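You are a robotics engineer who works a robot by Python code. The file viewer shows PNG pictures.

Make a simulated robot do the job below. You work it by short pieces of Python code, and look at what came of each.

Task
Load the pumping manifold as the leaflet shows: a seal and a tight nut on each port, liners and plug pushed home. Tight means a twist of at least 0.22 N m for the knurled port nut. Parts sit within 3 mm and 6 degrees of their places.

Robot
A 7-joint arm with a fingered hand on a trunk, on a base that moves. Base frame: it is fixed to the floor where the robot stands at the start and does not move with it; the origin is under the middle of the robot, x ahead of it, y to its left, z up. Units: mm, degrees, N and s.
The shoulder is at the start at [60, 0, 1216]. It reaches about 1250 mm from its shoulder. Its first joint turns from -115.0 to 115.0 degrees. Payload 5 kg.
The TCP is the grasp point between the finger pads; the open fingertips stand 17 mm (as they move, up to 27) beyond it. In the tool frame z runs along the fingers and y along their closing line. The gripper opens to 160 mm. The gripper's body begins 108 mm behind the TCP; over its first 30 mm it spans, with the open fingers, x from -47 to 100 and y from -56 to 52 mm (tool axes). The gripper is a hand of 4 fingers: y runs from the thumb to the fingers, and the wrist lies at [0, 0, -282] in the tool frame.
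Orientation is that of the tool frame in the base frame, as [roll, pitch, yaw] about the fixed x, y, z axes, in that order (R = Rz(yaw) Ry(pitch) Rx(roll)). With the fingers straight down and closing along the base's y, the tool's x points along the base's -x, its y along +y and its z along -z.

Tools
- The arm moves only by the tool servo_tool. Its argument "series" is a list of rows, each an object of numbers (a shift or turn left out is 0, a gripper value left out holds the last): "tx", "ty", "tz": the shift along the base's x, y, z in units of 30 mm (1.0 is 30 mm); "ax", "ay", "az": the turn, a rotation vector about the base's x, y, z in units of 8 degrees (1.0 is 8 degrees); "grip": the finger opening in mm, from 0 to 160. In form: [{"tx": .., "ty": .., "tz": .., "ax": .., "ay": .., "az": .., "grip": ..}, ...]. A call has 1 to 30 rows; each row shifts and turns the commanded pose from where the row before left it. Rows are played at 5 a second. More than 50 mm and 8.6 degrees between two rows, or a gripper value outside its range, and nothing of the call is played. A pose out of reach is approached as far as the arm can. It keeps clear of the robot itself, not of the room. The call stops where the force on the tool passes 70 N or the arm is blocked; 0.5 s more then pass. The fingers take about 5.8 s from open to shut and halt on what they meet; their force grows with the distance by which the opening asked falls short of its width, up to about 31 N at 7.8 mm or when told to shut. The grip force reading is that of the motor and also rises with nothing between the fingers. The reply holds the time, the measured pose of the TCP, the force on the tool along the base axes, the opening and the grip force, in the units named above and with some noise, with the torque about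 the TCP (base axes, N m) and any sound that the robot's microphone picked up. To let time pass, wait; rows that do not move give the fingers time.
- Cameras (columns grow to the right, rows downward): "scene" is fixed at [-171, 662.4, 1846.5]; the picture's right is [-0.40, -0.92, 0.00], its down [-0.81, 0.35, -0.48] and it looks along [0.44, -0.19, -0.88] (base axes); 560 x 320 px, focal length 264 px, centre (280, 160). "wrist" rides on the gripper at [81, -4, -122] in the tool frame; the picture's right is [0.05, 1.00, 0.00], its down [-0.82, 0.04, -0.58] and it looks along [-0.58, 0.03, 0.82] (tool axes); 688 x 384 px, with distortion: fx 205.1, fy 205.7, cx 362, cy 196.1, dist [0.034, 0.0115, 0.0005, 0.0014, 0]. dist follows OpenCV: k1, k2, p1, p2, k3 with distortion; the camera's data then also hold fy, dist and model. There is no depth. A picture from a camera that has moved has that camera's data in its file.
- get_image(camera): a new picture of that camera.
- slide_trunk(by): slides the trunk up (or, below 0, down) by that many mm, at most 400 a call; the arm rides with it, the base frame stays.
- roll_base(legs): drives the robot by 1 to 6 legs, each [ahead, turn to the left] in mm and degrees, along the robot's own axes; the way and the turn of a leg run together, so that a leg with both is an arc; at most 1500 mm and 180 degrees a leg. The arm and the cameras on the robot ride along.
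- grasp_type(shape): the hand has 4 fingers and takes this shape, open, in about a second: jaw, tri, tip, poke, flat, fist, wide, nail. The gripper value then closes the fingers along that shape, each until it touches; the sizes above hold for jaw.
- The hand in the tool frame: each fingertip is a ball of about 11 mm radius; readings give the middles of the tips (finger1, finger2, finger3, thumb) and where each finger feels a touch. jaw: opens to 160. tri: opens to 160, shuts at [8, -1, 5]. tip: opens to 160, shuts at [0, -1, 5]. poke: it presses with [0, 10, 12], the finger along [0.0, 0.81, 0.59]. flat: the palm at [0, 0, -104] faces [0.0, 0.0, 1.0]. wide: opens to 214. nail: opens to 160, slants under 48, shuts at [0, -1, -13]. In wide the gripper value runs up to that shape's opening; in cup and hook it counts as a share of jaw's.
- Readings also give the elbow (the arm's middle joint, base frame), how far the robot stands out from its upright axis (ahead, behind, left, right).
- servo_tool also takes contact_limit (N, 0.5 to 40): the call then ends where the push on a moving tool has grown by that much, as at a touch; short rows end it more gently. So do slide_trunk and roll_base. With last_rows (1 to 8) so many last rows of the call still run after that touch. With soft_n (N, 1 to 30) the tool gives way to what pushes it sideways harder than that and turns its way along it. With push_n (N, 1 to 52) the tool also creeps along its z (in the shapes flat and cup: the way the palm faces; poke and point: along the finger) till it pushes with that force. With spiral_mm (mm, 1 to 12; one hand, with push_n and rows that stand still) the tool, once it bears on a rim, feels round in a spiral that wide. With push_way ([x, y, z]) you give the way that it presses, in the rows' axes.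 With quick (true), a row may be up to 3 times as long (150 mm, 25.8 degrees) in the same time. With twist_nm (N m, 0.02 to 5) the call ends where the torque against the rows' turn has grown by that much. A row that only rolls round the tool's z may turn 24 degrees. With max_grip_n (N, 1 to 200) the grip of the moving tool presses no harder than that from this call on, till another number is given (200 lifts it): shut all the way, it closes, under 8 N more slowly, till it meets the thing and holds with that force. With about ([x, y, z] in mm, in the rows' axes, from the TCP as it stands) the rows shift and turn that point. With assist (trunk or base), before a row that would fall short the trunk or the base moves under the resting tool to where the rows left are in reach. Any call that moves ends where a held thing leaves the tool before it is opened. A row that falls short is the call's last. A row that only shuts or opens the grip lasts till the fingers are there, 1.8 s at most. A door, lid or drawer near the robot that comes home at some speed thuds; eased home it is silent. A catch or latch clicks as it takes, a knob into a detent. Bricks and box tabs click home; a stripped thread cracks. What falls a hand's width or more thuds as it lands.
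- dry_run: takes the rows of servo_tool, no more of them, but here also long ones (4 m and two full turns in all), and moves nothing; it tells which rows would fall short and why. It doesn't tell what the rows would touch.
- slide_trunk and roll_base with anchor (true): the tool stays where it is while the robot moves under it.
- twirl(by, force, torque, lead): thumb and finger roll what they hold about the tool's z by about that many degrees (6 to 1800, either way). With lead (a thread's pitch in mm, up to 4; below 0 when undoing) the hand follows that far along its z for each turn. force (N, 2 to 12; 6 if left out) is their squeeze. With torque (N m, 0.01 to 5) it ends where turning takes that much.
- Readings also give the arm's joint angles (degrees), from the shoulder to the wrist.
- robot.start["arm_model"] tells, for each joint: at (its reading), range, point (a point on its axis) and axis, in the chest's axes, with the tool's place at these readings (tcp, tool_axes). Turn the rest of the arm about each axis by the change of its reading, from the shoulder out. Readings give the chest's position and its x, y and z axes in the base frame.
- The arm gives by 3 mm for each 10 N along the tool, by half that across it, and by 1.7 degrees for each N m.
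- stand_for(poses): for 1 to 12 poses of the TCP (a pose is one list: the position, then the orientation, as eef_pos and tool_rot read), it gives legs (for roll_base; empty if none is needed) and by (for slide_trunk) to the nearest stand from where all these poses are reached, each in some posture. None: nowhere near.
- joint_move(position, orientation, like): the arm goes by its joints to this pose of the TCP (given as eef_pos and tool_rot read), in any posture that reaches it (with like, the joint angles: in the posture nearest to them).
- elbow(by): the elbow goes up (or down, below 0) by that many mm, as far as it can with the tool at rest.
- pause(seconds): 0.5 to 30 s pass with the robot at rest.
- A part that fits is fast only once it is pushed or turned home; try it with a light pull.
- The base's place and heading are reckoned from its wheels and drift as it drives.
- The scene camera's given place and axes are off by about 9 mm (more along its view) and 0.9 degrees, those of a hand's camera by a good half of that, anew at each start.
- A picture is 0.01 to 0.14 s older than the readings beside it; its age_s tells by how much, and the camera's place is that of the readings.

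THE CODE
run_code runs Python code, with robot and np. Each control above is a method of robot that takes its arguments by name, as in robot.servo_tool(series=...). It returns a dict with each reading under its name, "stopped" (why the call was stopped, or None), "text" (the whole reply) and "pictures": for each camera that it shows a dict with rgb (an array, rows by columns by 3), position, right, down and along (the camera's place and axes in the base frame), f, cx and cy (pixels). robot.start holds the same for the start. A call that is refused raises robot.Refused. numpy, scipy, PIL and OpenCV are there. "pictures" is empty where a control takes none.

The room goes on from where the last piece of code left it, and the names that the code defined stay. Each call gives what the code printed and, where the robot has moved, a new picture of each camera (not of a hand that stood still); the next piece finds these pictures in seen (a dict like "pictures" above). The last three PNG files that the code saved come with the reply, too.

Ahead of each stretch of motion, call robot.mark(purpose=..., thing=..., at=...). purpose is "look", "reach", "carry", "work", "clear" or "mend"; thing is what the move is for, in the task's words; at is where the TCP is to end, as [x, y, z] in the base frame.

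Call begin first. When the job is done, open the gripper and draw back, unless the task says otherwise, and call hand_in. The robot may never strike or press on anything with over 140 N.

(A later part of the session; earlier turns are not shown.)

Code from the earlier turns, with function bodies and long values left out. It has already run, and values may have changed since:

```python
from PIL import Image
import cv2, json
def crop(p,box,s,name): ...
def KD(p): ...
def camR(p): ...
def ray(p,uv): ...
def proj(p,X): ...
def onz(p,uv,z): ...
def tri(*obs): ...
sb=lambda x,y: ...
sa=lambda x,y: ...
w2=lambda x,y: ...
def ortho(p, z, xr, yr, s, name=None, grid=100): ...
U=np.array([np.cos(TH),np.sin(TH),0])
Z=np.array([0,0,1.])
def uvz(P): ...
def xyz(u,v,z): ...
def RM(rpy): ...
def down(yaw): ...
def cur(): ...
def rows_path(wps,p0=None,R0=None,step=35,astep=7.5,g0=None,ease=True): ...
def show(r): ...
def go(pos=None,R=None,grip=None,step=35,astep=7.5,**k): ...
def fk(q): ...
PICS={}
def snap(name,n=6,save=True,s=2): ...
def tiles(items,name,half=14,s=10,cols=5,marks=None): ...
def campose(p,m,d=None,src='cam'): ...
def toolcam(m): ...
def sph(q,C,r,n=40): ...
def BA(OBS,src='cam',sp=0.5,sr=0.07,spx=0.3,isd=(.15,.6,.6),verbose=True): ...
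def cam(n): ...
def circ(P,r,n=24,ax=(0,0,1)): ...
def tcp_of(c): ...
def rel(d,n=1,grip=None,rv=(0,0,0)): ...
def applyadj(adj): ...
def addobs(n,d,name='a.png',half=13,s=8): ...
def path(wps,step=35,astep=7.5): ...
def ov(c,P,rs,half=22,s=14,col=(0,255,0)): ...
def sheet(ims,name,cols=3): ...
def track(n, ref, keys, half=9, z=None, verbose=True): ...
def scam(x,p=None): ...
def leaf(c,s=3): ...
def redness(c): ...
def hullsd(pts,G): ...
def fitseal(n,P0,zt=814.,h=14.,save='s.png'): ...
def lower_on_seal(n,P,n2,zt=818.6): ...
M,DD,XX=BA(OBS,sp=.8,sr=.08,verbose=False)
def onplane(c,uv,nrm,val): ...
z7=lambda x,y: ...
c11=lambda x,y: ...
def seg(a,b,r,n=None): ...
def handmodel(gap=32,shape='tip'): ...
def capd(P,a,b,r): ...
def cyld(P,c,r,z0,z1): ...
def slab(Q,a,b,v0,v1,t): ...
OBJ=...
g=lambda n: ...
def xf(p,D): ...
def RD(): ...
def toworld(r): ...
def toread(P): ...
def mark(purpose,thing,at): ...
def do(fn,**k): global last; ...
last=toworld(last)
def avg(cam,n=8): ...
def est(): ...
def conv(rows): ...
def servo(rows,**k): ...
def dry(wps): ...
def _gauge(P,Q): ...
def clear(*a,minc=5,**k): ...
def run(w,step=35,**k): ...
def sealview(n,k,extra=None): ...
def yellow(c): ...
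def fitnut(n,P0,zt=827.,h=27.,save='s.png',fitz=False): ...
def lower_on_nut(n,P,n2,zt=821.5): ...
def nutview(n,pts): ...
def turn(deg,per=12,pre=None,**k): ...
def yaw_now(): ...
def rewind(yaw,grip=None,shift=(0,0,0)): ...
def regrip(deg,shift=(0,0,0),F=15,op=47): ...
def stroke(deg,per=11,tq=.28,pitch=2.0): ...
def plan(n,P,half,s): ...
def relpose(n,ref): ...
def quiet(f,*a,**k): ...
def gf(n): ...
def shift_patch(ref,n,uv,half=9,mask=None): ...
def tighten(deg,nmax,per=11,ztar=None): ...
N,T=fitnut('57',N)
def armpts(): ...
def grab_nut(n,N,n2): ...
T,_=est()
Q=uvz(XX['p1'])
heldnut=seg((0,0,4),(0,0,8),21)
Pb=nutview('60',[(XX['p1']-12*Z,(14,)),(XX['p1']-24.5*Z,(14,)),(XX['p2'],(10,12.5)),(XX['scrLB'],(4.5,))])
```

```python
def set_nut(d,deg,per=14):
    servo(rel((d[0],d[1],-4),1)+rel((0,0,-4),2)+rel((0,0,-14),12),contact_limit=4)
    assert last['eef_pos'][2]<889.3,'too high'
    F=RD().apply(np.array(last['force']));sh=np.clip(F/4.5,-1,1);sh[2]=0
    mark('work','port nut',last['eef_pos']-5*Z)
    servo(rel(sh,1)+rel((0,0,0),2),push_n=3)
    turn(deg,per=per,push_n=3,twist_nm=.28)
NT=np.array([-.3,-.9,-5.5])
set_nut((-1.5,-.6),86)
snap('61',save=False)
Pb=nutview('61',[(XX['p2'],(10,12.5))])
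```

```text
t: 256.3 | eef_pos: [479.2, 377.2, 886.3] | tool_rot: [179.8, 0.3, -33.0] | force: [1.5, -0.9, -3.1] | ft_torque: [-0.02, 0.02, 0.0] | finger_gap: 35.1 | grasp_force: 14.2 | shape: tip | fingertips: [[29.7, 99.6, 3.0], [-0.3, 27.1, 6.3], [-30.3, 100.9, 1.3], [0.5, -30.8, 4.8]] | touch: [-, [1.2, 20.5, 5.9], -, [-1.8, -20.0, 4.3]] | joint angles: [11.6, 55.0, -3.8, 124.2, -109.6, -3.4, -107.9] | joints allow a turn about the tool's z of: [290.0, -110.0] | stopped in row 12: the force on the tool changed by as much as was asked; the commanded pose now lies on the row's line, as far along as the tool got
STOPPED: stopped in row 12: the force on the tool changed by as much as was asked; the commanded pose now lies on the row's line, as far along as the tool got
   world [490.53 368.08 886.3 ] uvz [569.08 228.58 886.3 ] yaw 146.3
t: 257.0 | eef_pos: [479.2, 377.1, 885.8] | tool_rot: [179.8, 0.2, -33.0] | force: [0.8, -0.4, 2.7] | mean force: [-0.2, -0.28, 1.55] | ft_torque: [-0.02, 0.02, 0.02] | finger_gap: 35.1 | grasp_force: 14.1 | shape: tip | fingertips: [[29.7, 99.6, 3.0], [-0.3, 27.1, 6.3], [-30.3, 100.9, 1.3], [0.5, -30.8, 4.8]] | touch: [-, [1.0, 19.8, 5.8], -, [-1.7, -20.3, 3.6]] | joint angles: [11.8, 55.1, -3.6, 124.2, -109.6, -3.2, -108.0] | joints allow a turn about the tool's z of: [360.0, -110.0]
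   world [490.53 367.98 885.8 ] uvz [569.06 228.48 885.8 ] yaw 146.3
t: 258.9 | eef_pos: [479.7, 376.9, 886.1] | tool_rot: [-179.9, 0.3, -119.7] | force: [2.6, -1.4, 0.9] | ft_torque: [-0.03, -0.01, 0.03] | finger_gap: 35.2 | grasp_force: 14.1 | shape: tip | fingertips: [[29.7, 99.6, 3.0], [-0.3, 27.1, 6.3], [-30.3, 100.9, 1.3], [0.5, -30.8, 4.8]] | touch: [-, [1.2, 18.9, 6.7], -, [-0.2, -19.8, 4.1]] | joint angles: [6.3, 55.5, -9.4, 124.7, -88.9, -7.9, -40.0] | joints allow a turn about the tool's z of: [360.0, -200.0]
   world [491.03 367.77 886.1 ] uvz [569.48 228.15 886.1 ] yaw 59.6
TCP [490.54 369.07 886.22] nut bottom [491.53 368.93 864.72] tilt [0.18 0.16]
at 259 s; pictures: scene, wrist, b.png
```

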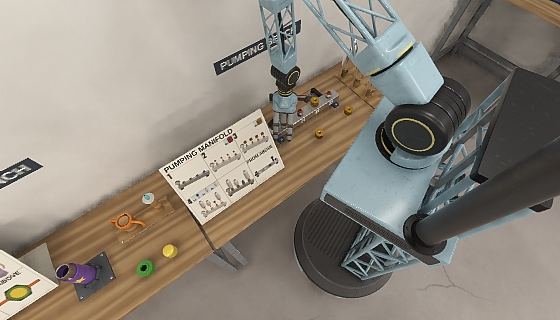

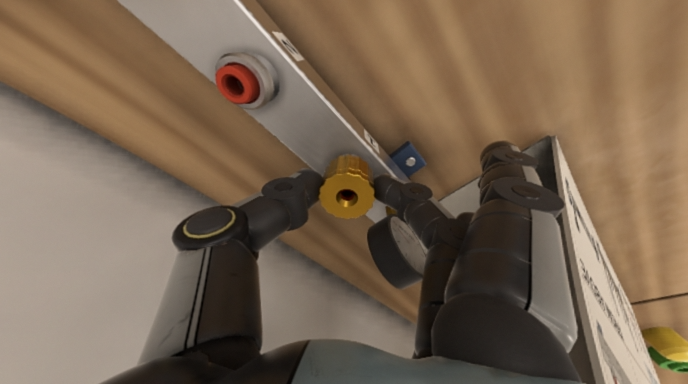

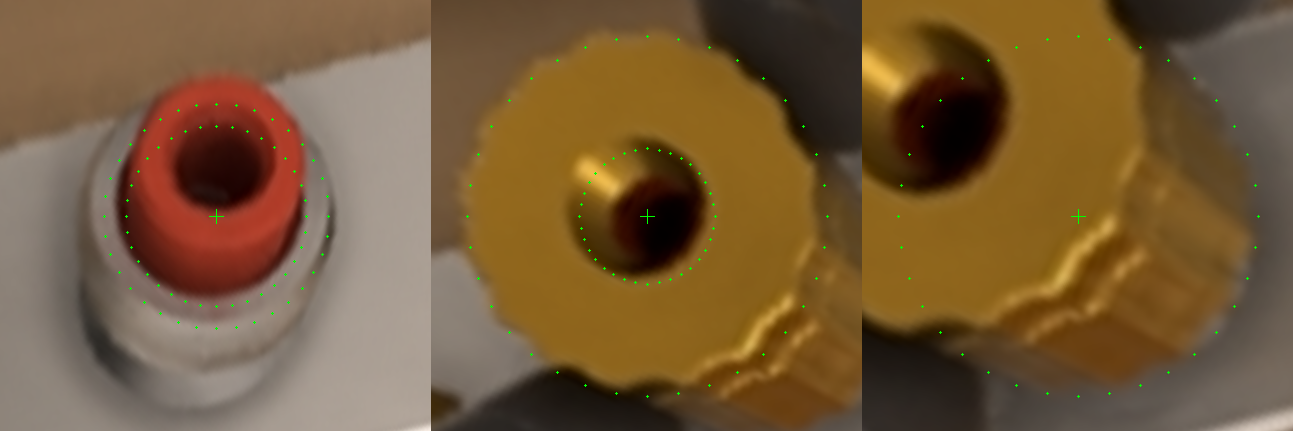

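```python
def run_down(ytop,ylow,done,z0=886.,nmax=16,op=45):
    for i in range(nmax):
        F=np.array(last['force']);sh=np.clip(RD().apply(F)/5,-1,1);sh[2]=np.clip((z0-1.5*done/360-est()[0][2])*.6,-1.2,1.2)
        y=(last['tool_rot'][2]+360)%360-180
        quiet(regrip,ytop-y,shift=sh,F=14,op=op)
        assert not last['stopped'] and 31<last['finger_gap']<40
        deg=ytop-ylow
        r=quiet(stroke,deg,per=22 if done+deg<1000 else 11,pitch=1.5)
        done+=ytop-((last['tool_rot'][2]+360)%360-180)
        if r['stopped'] or r['ft_torque'][2]>.14 or np.linalg.norm(r['force'])>9: break
    print('turned',done);return done
NT=np.array([0,-1.,-5.5])
done=run_down(146,60,86)
snap('62',save=False)
Pb=nutview('62',[(XX['p2'],(10,12.5))])
```

```text
regrip t 263.3 pos [489.73 367.69 884.6 ] yaw 146.3 F [-0.5, 0.6, 0.2] T [-0.01, 0.07, -0.03] gap 34.2 14.0 touch [None, [1.4, 19.4, 6.1], None, [-0.9, -19.9, 3.9]] [] None
stroke t 264.6 pos [489.95 369.29 883.1 ] yaw 60.2 F [-0.5, -0.5, 0.9] T [0.0, 0.02, 0.04] gap 33.9 13.9 touch [None, [0.9, 18.8, 6.1], None, [-1.1, -20.5, 3.9]] [] None
regrip t 268.2 pos [490.23 367.78 885.  ] yaw 146.4 F [1.5, 0.9, 0.7] T [-0.02, 0.0, -0.04] gap 35.6 14.3 touch [None, [0.4, 19.5, 5.8], None, [-0.3, -20.6, 4.3]] [] None
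stroke t 269.6 pos [488.93 367.8  884.2 ] yaw 60.2 F [1.9, 0.8, 0.1] T [-0.02, -0.01, 0.01] gap 35.3 13.8 touch [None, [-0.9, 19.5, 5.5], None, [-0.9, -20.0, 3.6]] [] None
regrip t 273.4 pos [491.52 367.27 884.5 ] yaw 146.2 F [0.4, 1.3, -0.8] T [0.0, -0.01, 0.03] gap 35.2 13.1 touch [None, [-0.4, 19.4, 5.7], None, [0.7, -20.1, 3.8]] [] None
stroke t 274.9 pos [490.61 366.48 884.6 ] yaw 59.9 F [0.9, -0.6, 0.0] T [0.01, 0.03, 0.03] gap 34.5 13.9 touch [None, [-0.3, 19.0, 5.6], None, [1.4, -18.5, 3.7]] [] None
regrip t 278.8 pos [491.32 367.37 883.2 ] yaw 146.5 F [1.2, 0.9, -0.3] T [-0.01, -0.02, 0.03] gap 35.6 14.0 touch [None, [-1.1, 19.2, 6.1], None, [1.0, -20.3, 3.7]] [] None
stroke t 280.2 pos [489.83 367.79 883.7 ] yaw 60.1 F [-1.7, 0.2, 0.7] T [0.02, 0.07, 0.04] gap 34.9 13.6 touch [None, [-0.6, 20.6, 6.4], None, [0.9, -19.8, 4.0]] [] None
regrip t 284.0 pos [490.43 368.08 884.2 ] yaw 146.2 F [1.0, 1.6, 0.0] T [0.0, -0.01, 0.01] gap 36.9 13.9 touch [None, [-1.3, 19.5, 4.9], None, [1.6, -21.3, 4.2]] [] None
stroke t 285.5 pos [490.24 368.78 883.2 ] yaw 60.2 F [0.0, -0.5, 0.9] T [0.06, 0.0, 0.01] gap 36.9 13.7 touch [None, [-0.8, 18.5, 5.4], None, [0.7, -19.8, 4.2]] [] None
regrip t 289.8 pos [490.03 367.99 883.7 ] yaw 146.1 F [0.5, 0.7, 1.0] T [-0.02, 0.01, 0.01] gap 36.9 13.9 touch [None, [-0.6, 19.0, 5.6], None, [-0.5, -20.1, 4.0]] [] None
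stroke t 291.3 pos [489.65 369.39 883.3 ] yaw 60.0 F [0.8, -1.4, 0.1] T [0.01, 0.0, 0.02] gap 36.9 14.4 touch [None, [0.3, 19.4, 6.4], None, [-0.5, -21.2, 3.9]] [] None
regrip t 295.1 pos [491.7  365.66 883.6 ] yaw 146.3 F [0.7, 1.6, -0.5] T [-0.04, 0.01, -0.03] gap 34.7 14.2 touch [None, [0.2, 17.4, 5.9], None, [-2.8, -20.7, 3.4]] [] None
stroke t 296.5 pos [489.93 367.89 883.7 ] yaw 59.6 F [-2.1, 2.1, -0.1] T [0.04, 0.04, 0.02] gap 34.7 14.2 touch [None, [-0.1, 19.9, 6.5], None, [-1.2, -20.6, 3.8]] [] None
regrip t 300.1 pos [491.13 367.87 883.2 ] yaw 146.6 F [1.4, 1.3, -0.1] T [0.04, 0.01, -0.05] gap 34.6 13.8 touch [None, [0.9, 19.3, 5.5], None, [-1.4, -20.1, 4.4]] [] None
stroke t 301.6 pos [490.84 368.38 883.1 ] yaw 60.5 F [-0.3, -0.8, 0.0] T [0.0, 0.0, 0.05] gap 34.1 13.6 touch [None, [1.1, 18.9, 6.5], None, [-0.9, -20.0, 4.3]] [] None
regrip t 305.6 pos [490.2  365.28 882.2 ] yaw 146.2 F [0.8, 0.0, 0.4] T [-0.02, 0.03, 0.01] gap 34.6 13.7 touch [None, [0.2, 17.0, 6.3], None, [1.0, -21.9, 4.3]] [] None
stroke t 307.1 pos [488.83 367.6  881.1 ] yaw 59.8 F [-1.7, 2.7, 0.5] T [0.01, 0.02, 0.08] gap 33.9 13.8 touch [None, [-0.1, 17.5, 5.3], None, [-0.8, -20.3, 3.3]] [] None
regrip t 310.9 pos [489.82 367.49 882.2 ] yaw 146.5 F [0.0, -0.3, 0.8] T [-0.03, -0.02, 0.03] gap 35.5 13.9 touch [None, [-0.1, 17.8, 6.3], None, [0.0, -21.0, 3.4]] [] None
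stroke t 312.8 pos [489.24 369.   883.3 ] yaw 60.4 F [-0.4, 0.5, -0.1] T [-0.01, 0.0, 0.0] gap 35.5 14.1 touch [None, [-0.3, 18.2, 6.0], None, [-0.3, -20.7, 3.7]] [] None
regrip t 316.7 pos [488.82 367.1  881.4 ] yaw 146.3 F [0.4, 1.5, 0.5] T [-0.02, 0.01, 0.02] gap 34.6 14.2 touch [None, [-1.5, 17.9, 5.4], None, [1.3, -20.9, 3.8]] [] None
stroke t 318.7 pos [489.34 368.6  881.3 ] yaw 59.8 F [0.5, 1.0, 0.0] T [0.04, 0.02, 0.07] gap 34.2 14.4 touch [None, [-0.7, 17.5, 5.5], None, [0.8, -20.8, 3.3]] [] None
regrip t 322.3 pos [489.21 366.7  883.3 ] yaw 146.3 F [0.5, 0.8, 0.1] T [0.01, 0.0, 0.02] gap 35.7 6.8 touch [None, [-1.4, 18.6, 6.0], None, [2.6, -20.7, 3.9]] [] None
stroke t 324.3 pos [490.33 368.18 882.4 ] yaw 60.4 F [1.4, 4.5, -0.2] T [0.04, 0.03, 0.21] gap 34.4 13.8 touch [None, [-2.4, 18.6, 5.6], None, [1.2, -20.8, 3.6]] [] None
turned 1117.38
TCP [489.88 367.54 882.27] nut bottom [490.8  367.15 860.77] tilt [0.14 0.3 ]
at 324 s; pictures: scene, wrist, b.png
```

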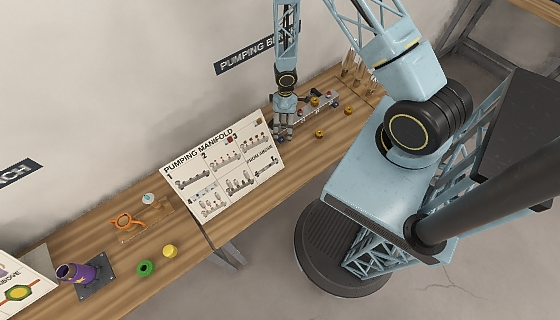

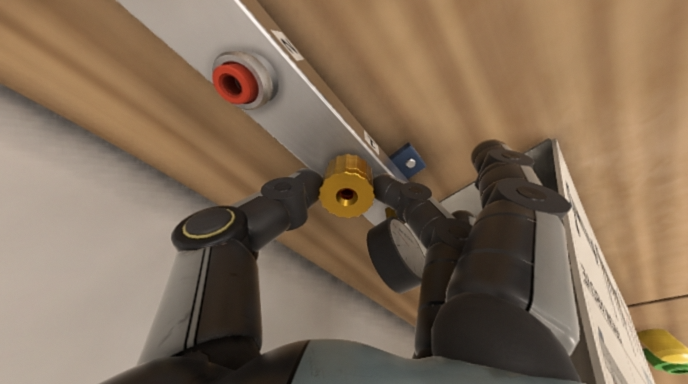

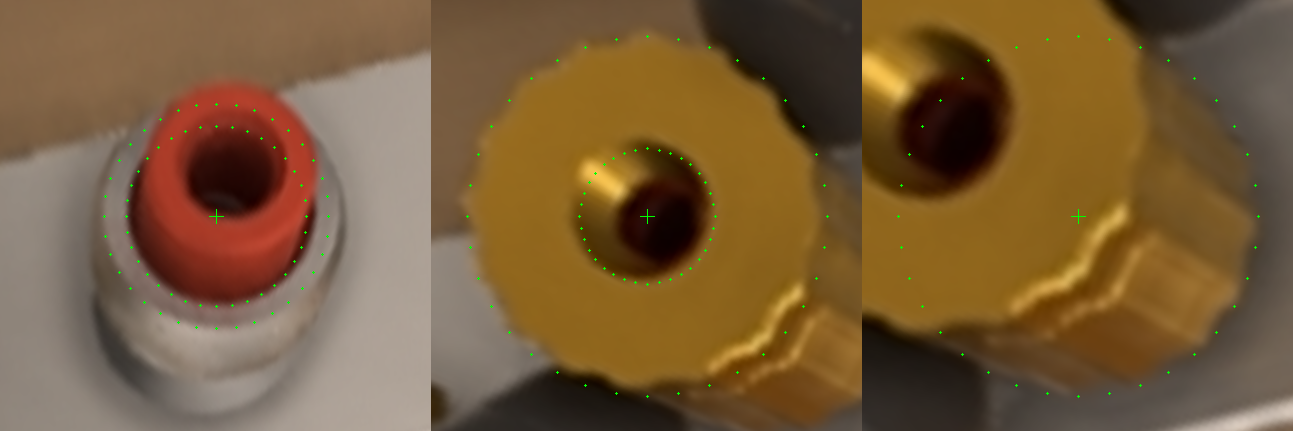

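```python
quiet(stroke,5,per=1.25,tq=.13,pitch=0)
```

```text
stroke t 325.3 pos [490.44 368.38 882.  ] yaw 55.9 F [1.3, 3.0, 0.8] T [0.0, -0.02, 0.28] gap 34.5 14.4 touch [None, [-1.3, 18.3, 6.9], None, [0.7, -21.0, 3.9]] [] None
at 325 s; pictures: scene, wrist
```

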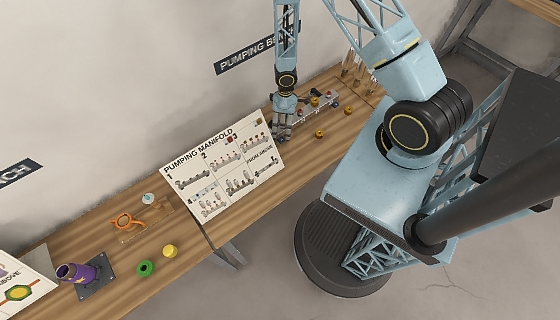

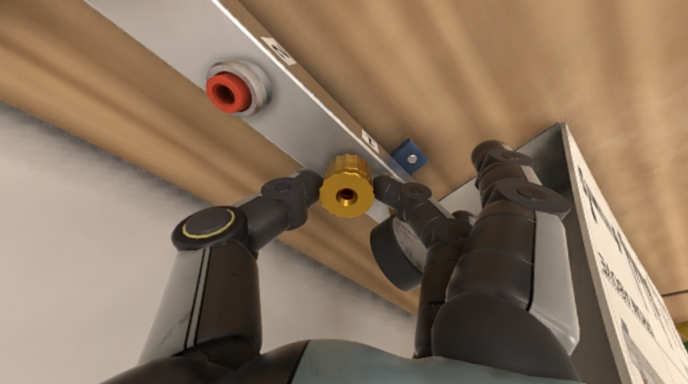

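```python
_,Rt=cur();ab=RD().inv().apply(Rt.apply([NT[0],NT[1],0]))
servo(rel((.3,.6,0),1,grip=0)+rel((0,0,0),2,rv=(0,0,-2.5))+rel((0,0,0),2),about=[float(a) for a in ab],max_grip_n=19)
```

```text
t: 326.4 | eef_pos: [479.1, 377.5, 881.9] | tool_rot: [-180.0, 0.5, -125.9] | force: [0.8, 2.1, 0.1] | mean force: [1.22, 1.82, -0.18] | ft_torque: [-0.03, 0.02, 0.35] | finger_gap: 34.5 | grasp_force: 19.0 | shape: tip | fingertips: [[30.2, 93.0, 5.2], [0.3, 25.6, 6.0], [-30.2, 95.4, 3.9], [0.1, -30.1, 3.7]] | touch: [-, [-0.9, 19.1, 5.5], -, [1.5, -20.7, 3.5]] | joint angles: [15.2, 55.4, 0.0, 124.5, -52.6, -0.4, -73.5] | joints allow a turn about the tool's z of: [360.0, -210.0]
   world [490.44 368.38 881.9 ] uvz [569.07 228.89 881.9 ] yaw 53.4
at 326 s; pictures: scene, wrist
```

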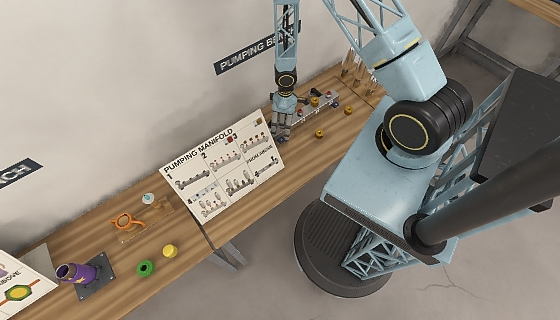

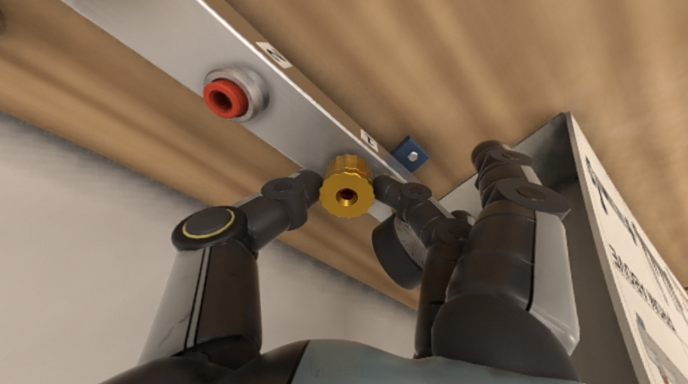

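```python
crop(PICS['48'],(150,140,500,290),4,'a.png')
q=toolcam(M);X=np.array([1.,0,0])
S=handmodel(47,'tip');im=Image.open('a.png');a=np.array(im)
for k in('f2','thumb'):
    for C,r in S[k][::2]:
        for p in sph(q,C,r,24): cv2.circle(a,(int((p[0]-150+.5)*4),int((p[1]-140+.5)*4)),1,(0,255,0),-1)
Image.fromarray(np.vstack([np.array(im),a])).save('a.png')
OBJ['p1']=(XX['p1'],20,845,889)
for gap in(38,46):
  for z in(882,886):
    clear([(None,down(y),None) for y in(90,180,270,360)],gap=gap,shape='jaw',start=(np.r_[XX['p2'][:2],z],down(0)),skip=('p2',),lim=60)
```

```text
clearance {'gauge': (45.6, 'f1', 3, 0.87), 'p1': (5.9, 'f1', 3, 0.76), 'p3': (5.9, 'f1', 1, 0.76)}
clearance {'gauge': (46.7, 'f3', 0, 0.48), 'p1': (7.3, 'f3', 0, 0.54), 'p3': (7.3, 'f1', 1, 0.76)}
clearance {'gauge': (44.1, 'f3', 0, 0.46), 'p1': (3.4, 'f1', 3, 0.78), 'p3': (3.4, 'f3', 2, 0.52)}
clearance {'gauge': (45.3, 'f1', 3, 0.87), 'p1': (5.0, 'f1', 3, 0.78), 'p3': (5.0, 'f1', 1, 0.78)}
at 326 s; pictures: a.png
```

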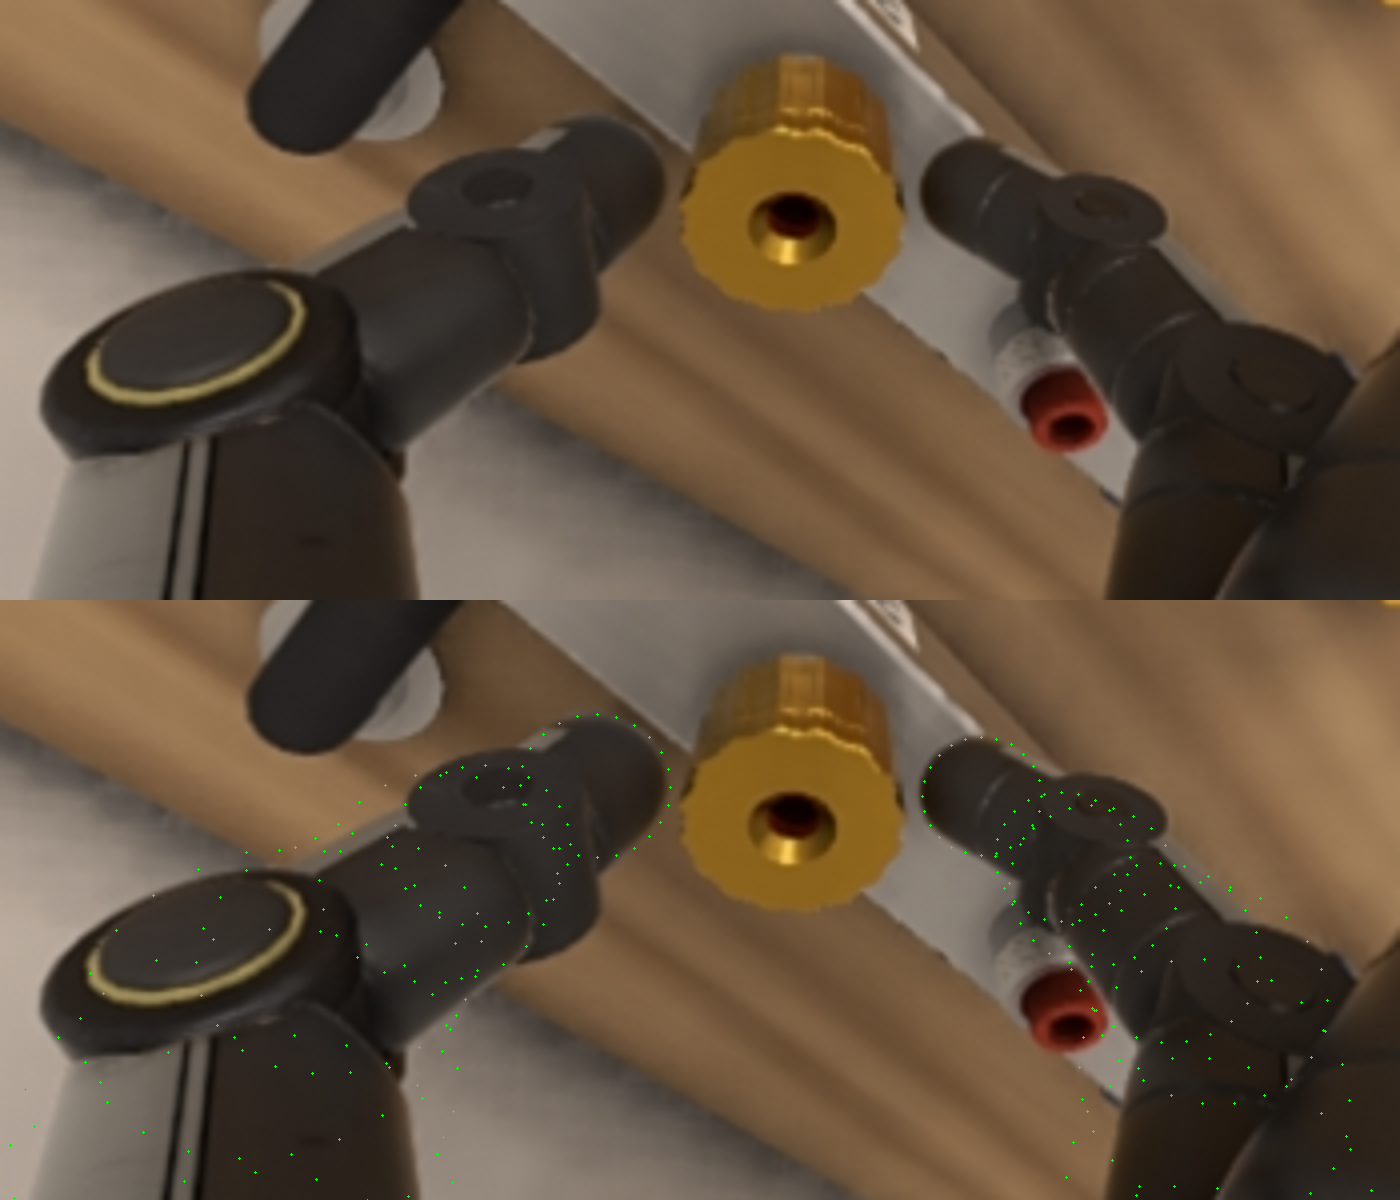

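```python
mark('clear','port nut on port 1',xyz(535,185,945))
servo(rel((0,0,0),1,grip=48,rv=(0,0,3)))
T,_=est()
run([(T+18*Z,down(66),None,18),(T+36*Z,down(74),None),(xyz(535,185,945),down(88),None)],gap=48,skip=('p1',),minc=3)
do(robot.grasp_type,shape='jaw')
N=XX['n3'];mark('reach','port nut',np.r_[N[:2],825])
run([(np.r_[N[:2]+[12,10],905],down(104),58,14),(np.r_[N[:2],858],down(110),None,14)],gap=100,shape='jaw')
snap('63');N,T=fitnut('63',N)
```

```text
t: 327.2 | eef_pos: [478.9, 377.6, 882.5] | tool_rot: [180.0, 0.4, -123.6] | force: [-0.7, 0.1, -0.1] | ft_torque: [-0.02, -0.02, -0.01] | finger_gap: 38.2 | grasp_force: 0.0 | shape: tip | fingertips: [[30.2, 93.0, 5.2], [0.0, 29.6, 6.0], [-30.2, 95.4, 3.9], [-0.7, -33.1, 4.5]] | touch: [-, [-2.6, 19.5, 5.7], -, [1.5, -21.3, 4.2]] | joint angles: [15.3, 55.3, 0.1, 124.5, -53.8, -0.2, -74.7] | joints allow a turn about the tool's z of: [360.0, -200.0]
   world [490.24 368.48 882.5 ] uvz [568.9  229.05 882.5 ] yaw 55.7
clearance {'leaf': (6.3, 'f3', 0, 0.75), 'gauge': (7.9, 'f2', 0, 0.0)}
every row is in reach
t: 329.2 | eef_pos: [458.8, 327.7, 944.2] | tool_rot: [179.9, -0.3, -90.9] | force: [-1.0, 0.0, -0.9] | ft_torque: [-0.01, -0.02, 0.01] | finger_gap: 48.3 | grasp_force: 0.1 | shape: tip | fingertips: [[29.9, 123.8, -15.4], [0.1, 35.2, 7.2], [-30.3, 124.5, -15.3], [0.5, -37.5, 4.2]] | joint angles: [25.8, 47.0, 5.9, 131.7, -71.8, 4.8, -95.9] | joints allow a turn about the tool's z of: [360.0, -90.0]
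   world [469.49 318.85 944.2 ] uvz [536.02 186.47 944.2 ] yaw 88.4
t: 330.1 | eef_pos: [459.4, 327.1, 945.4] | tool_rot: [179.9, -0.3, -91.1] | force: [0.1, 0.6, 0.8] | ft_torque: [0.0, 0.02, 0.0] | finger_gap: 160.1 | grasp_force: 0.0 | shape: jaw | fingertips: [[30.4, 92.0, 6.2], [0.3, 90.7, 7.1], [-29.9, 91.9, 6.1], [0.2, -91.3, 5.3]] | joint angles: [25.9, 47.1, 6.1, 131.7, -71.6, 5.0, -95.9]
   world [470.09 318.24 945.4 ] uvz [536.43 185.73 945.4 ] yaw 88.2
clearance {'p2': (22.8, 'thumb', 1, 0.62)}
every row is in reach
t: 333.6 | eef_pos: [385.3, 243.5, 858.2] | tool_rot: [-180.0, 0.5, -69.3] | force: [-1.0, 0.4, -0.1] | ft_torque: [-0.01, 0.03, -0.01] | finger_gap: 58.4 | grasp_force: 0.0 | shape: jaw | fingertips: [[29.6, 38.9, 5.9], [0.1, 39.2, 6.0], [-30.7, 39.6, 6.2], [0.2, -42.3, 4.2]] | joint angles: [0.4, 66.5, -28.5, 136.7, -54.7, -33.0, -130.2] | joints allow a turn about the tool's z of: [360.0, -70.0]
   world [394.91 235.6  858.2 ] uvz [442.44 125.36 858.2 ] yaw 110.0
nut [396.68 234.35 827.  ] [443.81 123.7  827.  ] dil -0.97 TCP [396.04 235.15 858.  ] d [  0.64  -0.8  -31.  ] tool [ 1.16 -0.29 30.99]
at 334 s; pictures: scene, wrist, w_63.png, s.png
```

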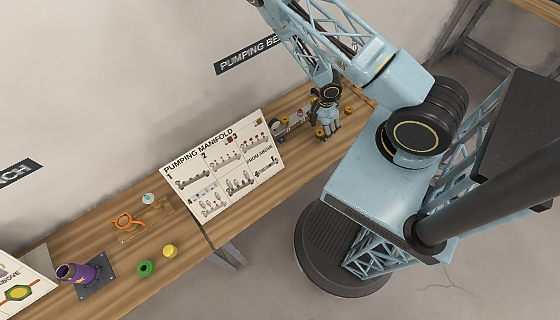

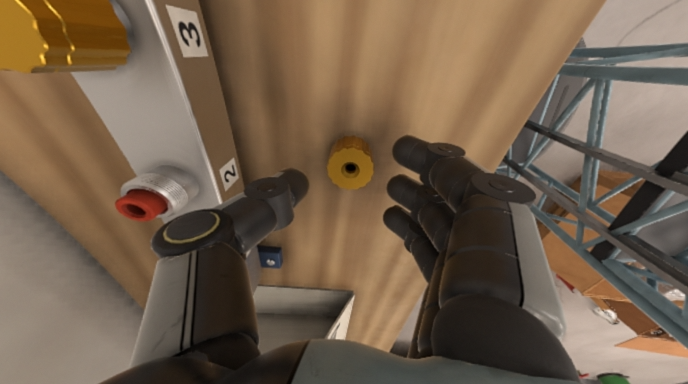

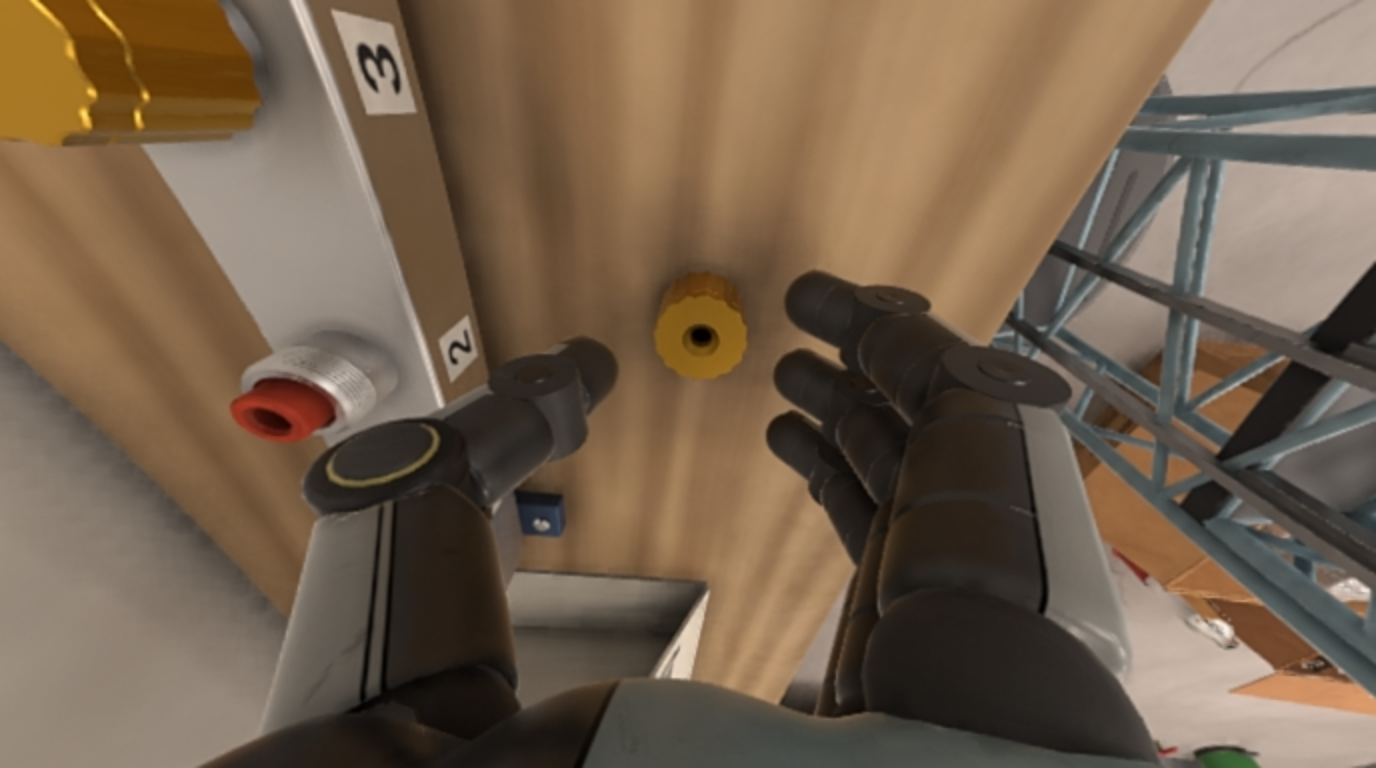

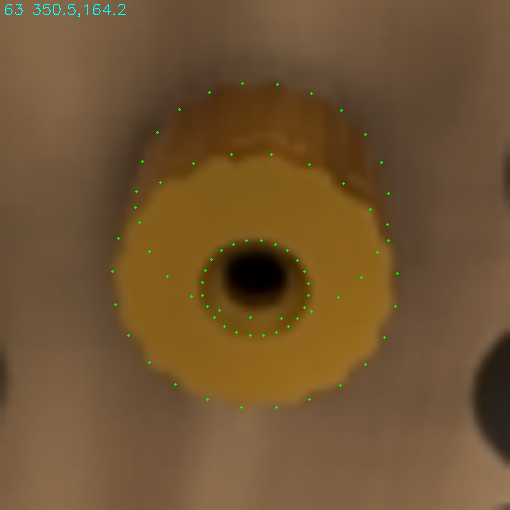

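```python
def grab_nut(n,N,n2,zt=825):
    e=lower_on_nut(n,N,n2,zt=zt)
    assert abs(e[0])<4 and abs(e[1])<5
    d=cur()[1].apply([e[0]+.7,e[1]+.7,0])
    servo(rel((d[0],d[1],0),1,grip=48)+rel((0,0,0),2,grip=30),max_grip_n=14)
    snap(n2+'g',save=False);P,T=fitnut(n2+'g',N,save='a.png');return tcp_of(cam(n2+'g'))[1].inv().apply(P-T)
NT=grab_nut('63',N,'64')
```

```text
t: 334.5 | eef_pos: [384.6, 243.1, 822.6] | tool_rot: [-179.9, 0.5, -69.3] | force: [-0.1, 0.5, 0.5] | ft_torque: [0.03, -0.02, 0.02] | finger_gap: 58.2 | grasp_force: 0.1 | shape: jaw | fingertips: [[29.6, 38.9, 5.9], [0.1, 39.2, 6.0], [-30.7, 39.6, 6.2], [0.2, -42.3, 4.2]] | joint angles: [0.2, 71.3, -27.8, 134.1, -51.6, -34.9, -131.1] | joints allow a turn about the tool's z of: [360.0, -70.0]
   world [394.21 235.21 822.6 ] uvz [441.65 125.17 822.6 ] yaw 110.0
nut [396.83 233.96 827.  ] [443.86 123.28 827.  ] dil -0.9 TCP [395.78 234.62 824.04] d [ 1.05 -0.67  2.96] tool [ 0.96 -0.77 -2.97]
t: 336.0 | eef_pos: [387.4, 241.1, 822.8] | tool_rot: [-179.9, 0.5, -69.3] | force: [0.9, 0.3, 1.2] | mean force: [0.41, 0.4, 0.71] | ft_torque: [0.01, -0.01, 0.02] | finger_gap: 33.2 | grasp_force: 14.1 | shape: jaw | fingertips: [[30.6, 21.1, 3.8], [-0.2, 30.6, 6.5], [-30.2, 21.8, 5.0], [-0.2, -27.2, 3.2]] | touch: [-, [1.2, 22.7, 6.4], -, [-1.7, -17.5, 3.0]] | joint angles: [0.4, 71.3, -27.8, 134.0, -52.0, -34.7, -131.0] | joints allow a turn about the tool's z of: [360.0, -70.0]
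   world [396.98 233.18 822.8 ] uvz [443.81 122.48 822.8 ] yaw 110.0
nut [395.35 233.08 827.  ] [442.21 122.82 827.  ] dil -0.65 TCP [397.64 232.82 823.64] d [-2.29  0.26  3.36] tool [-1.05  2.06 -3.36]
at 336 s; pictures: scene, wrist, s.png, a.png
```

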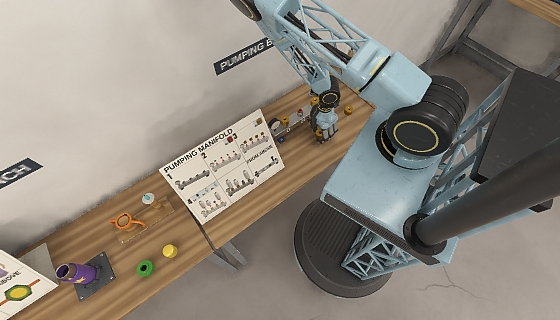

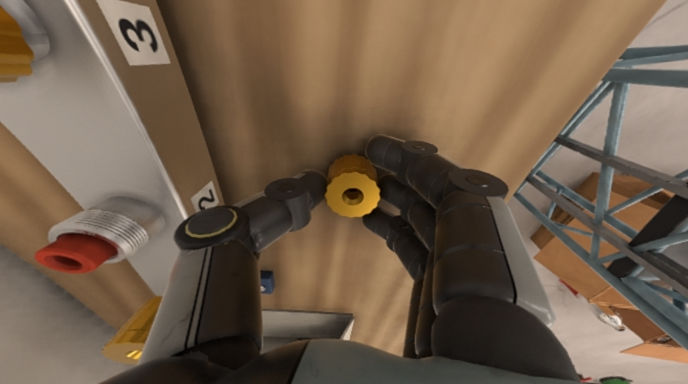

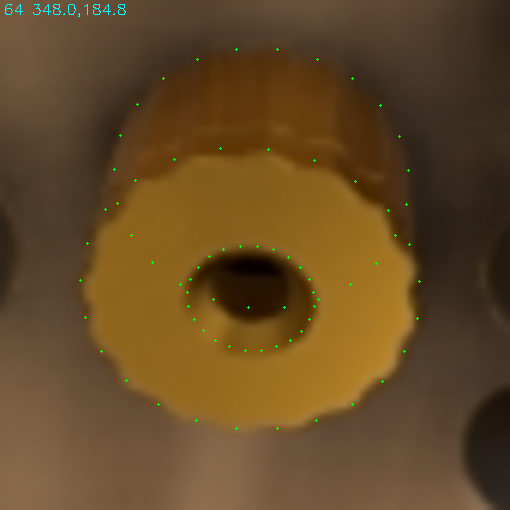

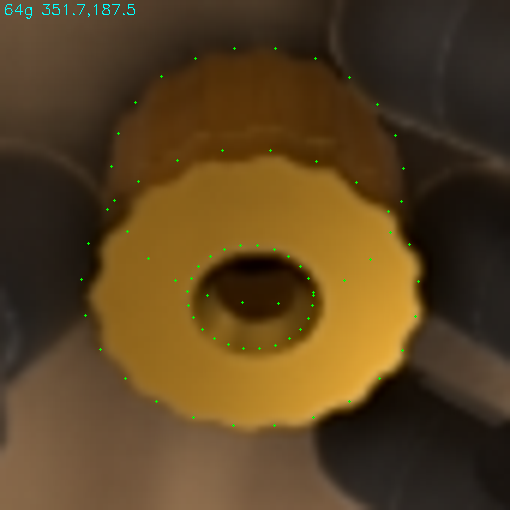

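```python
NT=np.array([-1.5,2.7,-3.4]);OBJ.pop('n3');mark('carry','port nut to port 2',XX['p2']+18*Z)
T,_=est();Q=uvz(XX['p2']);heldnut=seg((0,2,5),(0,2,9),21)
tg=XX['p2']-down(165).apply([NT[0],NT[1],0])
run([(T+20*Z,None,None,10),(xyz(462,126,895),down(122),None),(xyz(Q[0]-25,Q[1],922),down(155),None),(np.r_[tg[:2],908],down(165),None,15)],gap=38,held=heldnut,shape='jaw',skip=('p2',))
snap('65')
Pb=nutview('65',[(XX['p2']-12*Z,(14,)),(XX['p2']-24.5*Z,(14,)),(XX['p3']+18*Z,(7.5,20)),(XX['scrLB'],(4.5,))])
print(XX['p2']-Pb)
tiles([('45',(349,180),'45',[]),('65',(349,180),'65',[])],'a.png',half=42,s=7,cols=2)
```

```text
clearance {'p3': (23.4, 'f1', 3, 0.8)}
every row is in reach
t: 338.9 | eef_pos: [504.9, 294.3, 908.0] | tool_rot: [-179.9, -0.2, -14.1] | force: [0.1, -0.1, -1.6] | ft_torque: [0.01, -0.02, 0.04] | finger_gap: 31.4 | grasp_force: 5.7 | shape: jaw | fingertips: [[29.5, 22.7, 4.8], [-0.3, 30.0, 7.2], [-29.7, 23.7, 4.5], [-0.2, -29.2, 4.0]] | touch: [-, [0.6, 20.2, 7.5], -, [-2.6, -18.0, 4.4]] | joint angles: [-4.9, 60.3, -33.5, 124.8, -88.8, -28.6, -147.2] | joints allow a turn about the tool's z of: [320.0, -20.0]
   world [515.16 284.85 908.  ] uvz [571.33 141.82 908.  ] yaw 165.2
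TCP [514.11 283.53 907.25] nut bottom [512.04 281.3  883.64] tilt [ 0.18 -0.02]
[  1.85   0.5  -13.55]
at 339 s; pictures: scene, wrist, w_65.png, b.png, a.png
```

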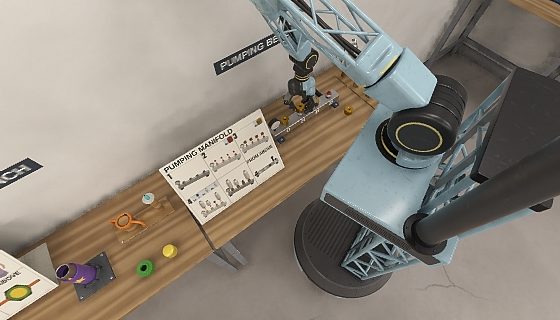

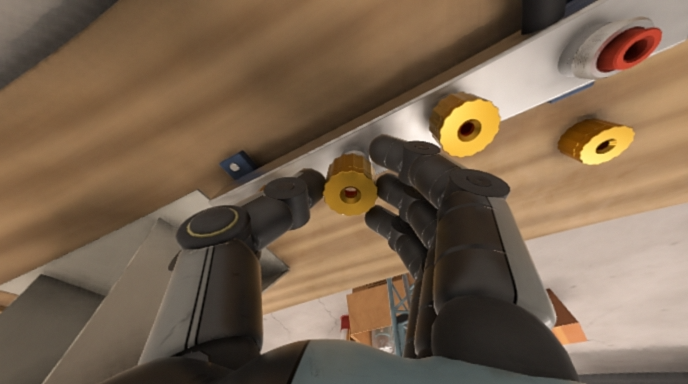

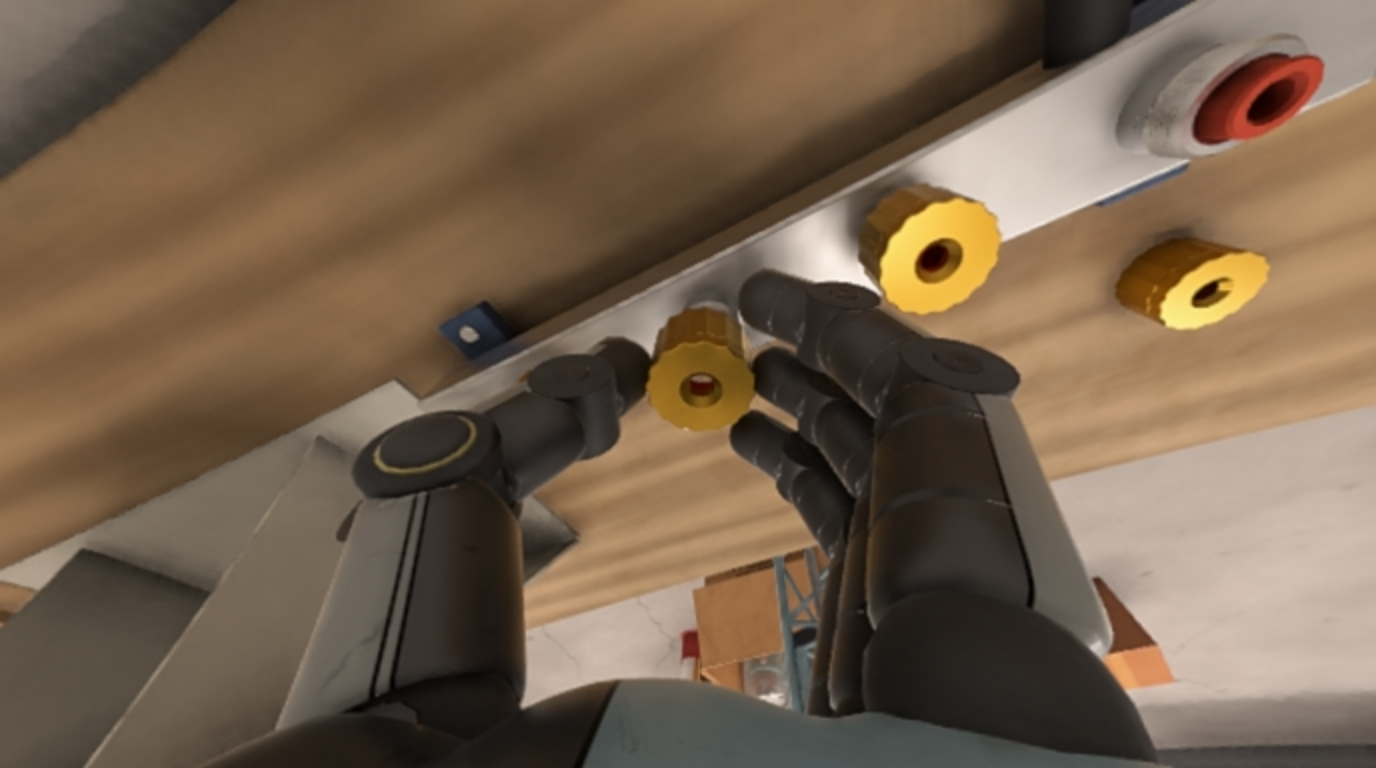

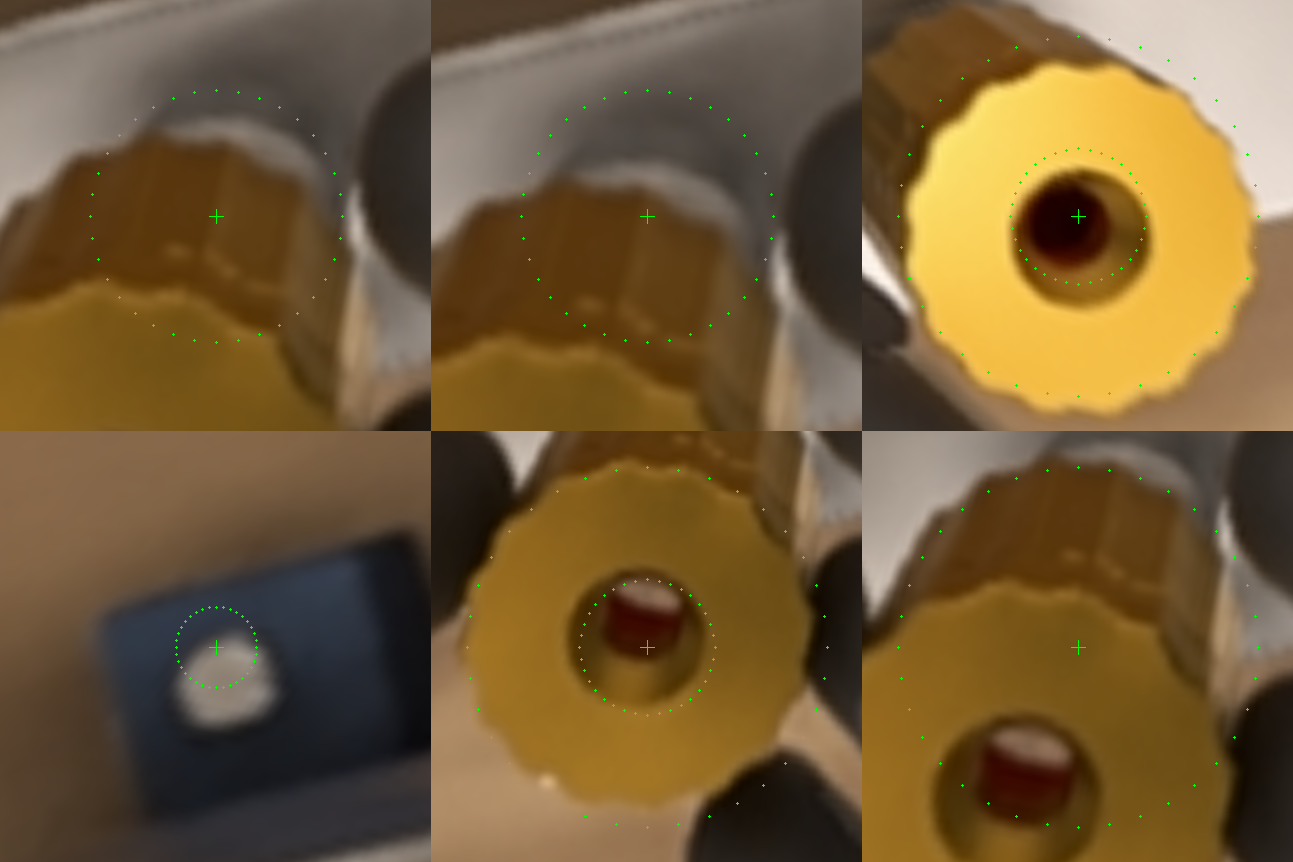

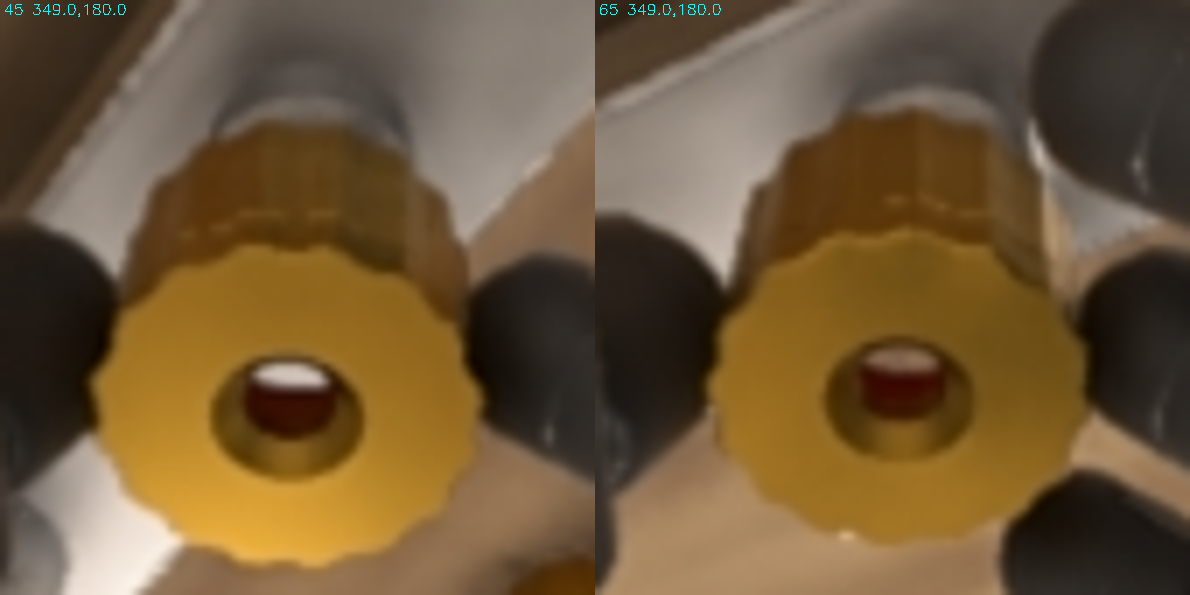

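```python
servo(rel((0,-2,-2.5),1,grip=24)+rel((0,0,0),1),max_grip_n=14)
NT=np.array([-1.2,1.2,-1.2])
snap('66',save=False)
Pb=nutview('66',[(XX['p2']-12*Z,(14,)),(XX['p2']-24.5*Z,(14,)),(XX['p3']+18*Z,(7.5,20)),(XX['scrLB'],(4.5,))])
print(XX['p2']-Pb)
tiles([('45',(349,180),'45',[]),('66',(349,180),'66',[])],'a.png',half=42,s=7,cols=2)
```

```text
t: 339.6 | eef_pos: [503.8, 292.2, 904.8] | tool_rot: [-179.9, -0.2, -14.1] | force: [0.1, -0.6, -1.6] | ft_torque: [0.01, 0.0, -0.01] | finger_gap: 28.7 | grasp_force: 13.4 | shape: jaw | fingertips: [[29.4, 18.0, 4.4], [-0.5, 30.5, 6.7], [-30.1, 19.3, 4.5], [0.3, -25.6, 3.7]] | touch: [-, [1.2, 23.1, 7.1], -, [-1.6, -16.6, 3.7]] | joint angles: [-4.6, 60.6, -33.4, 124.8, -88.2, -28.6, -148.0] | joints allow a turn about the tool's z of: [320.0, -20.0]
   world [514.03 282.77 904.8 ] uvz [569.7  140.09 904.8 ] yaw 165.2
TCP [515.08 280.42 905.75] nut bottom [513.7  279.58 879.95] tilt [0.19 0.04]
[ 0.19  2.21 -9.85]
at 340 s; pictures: scene, wrist, b.png, a.png
```

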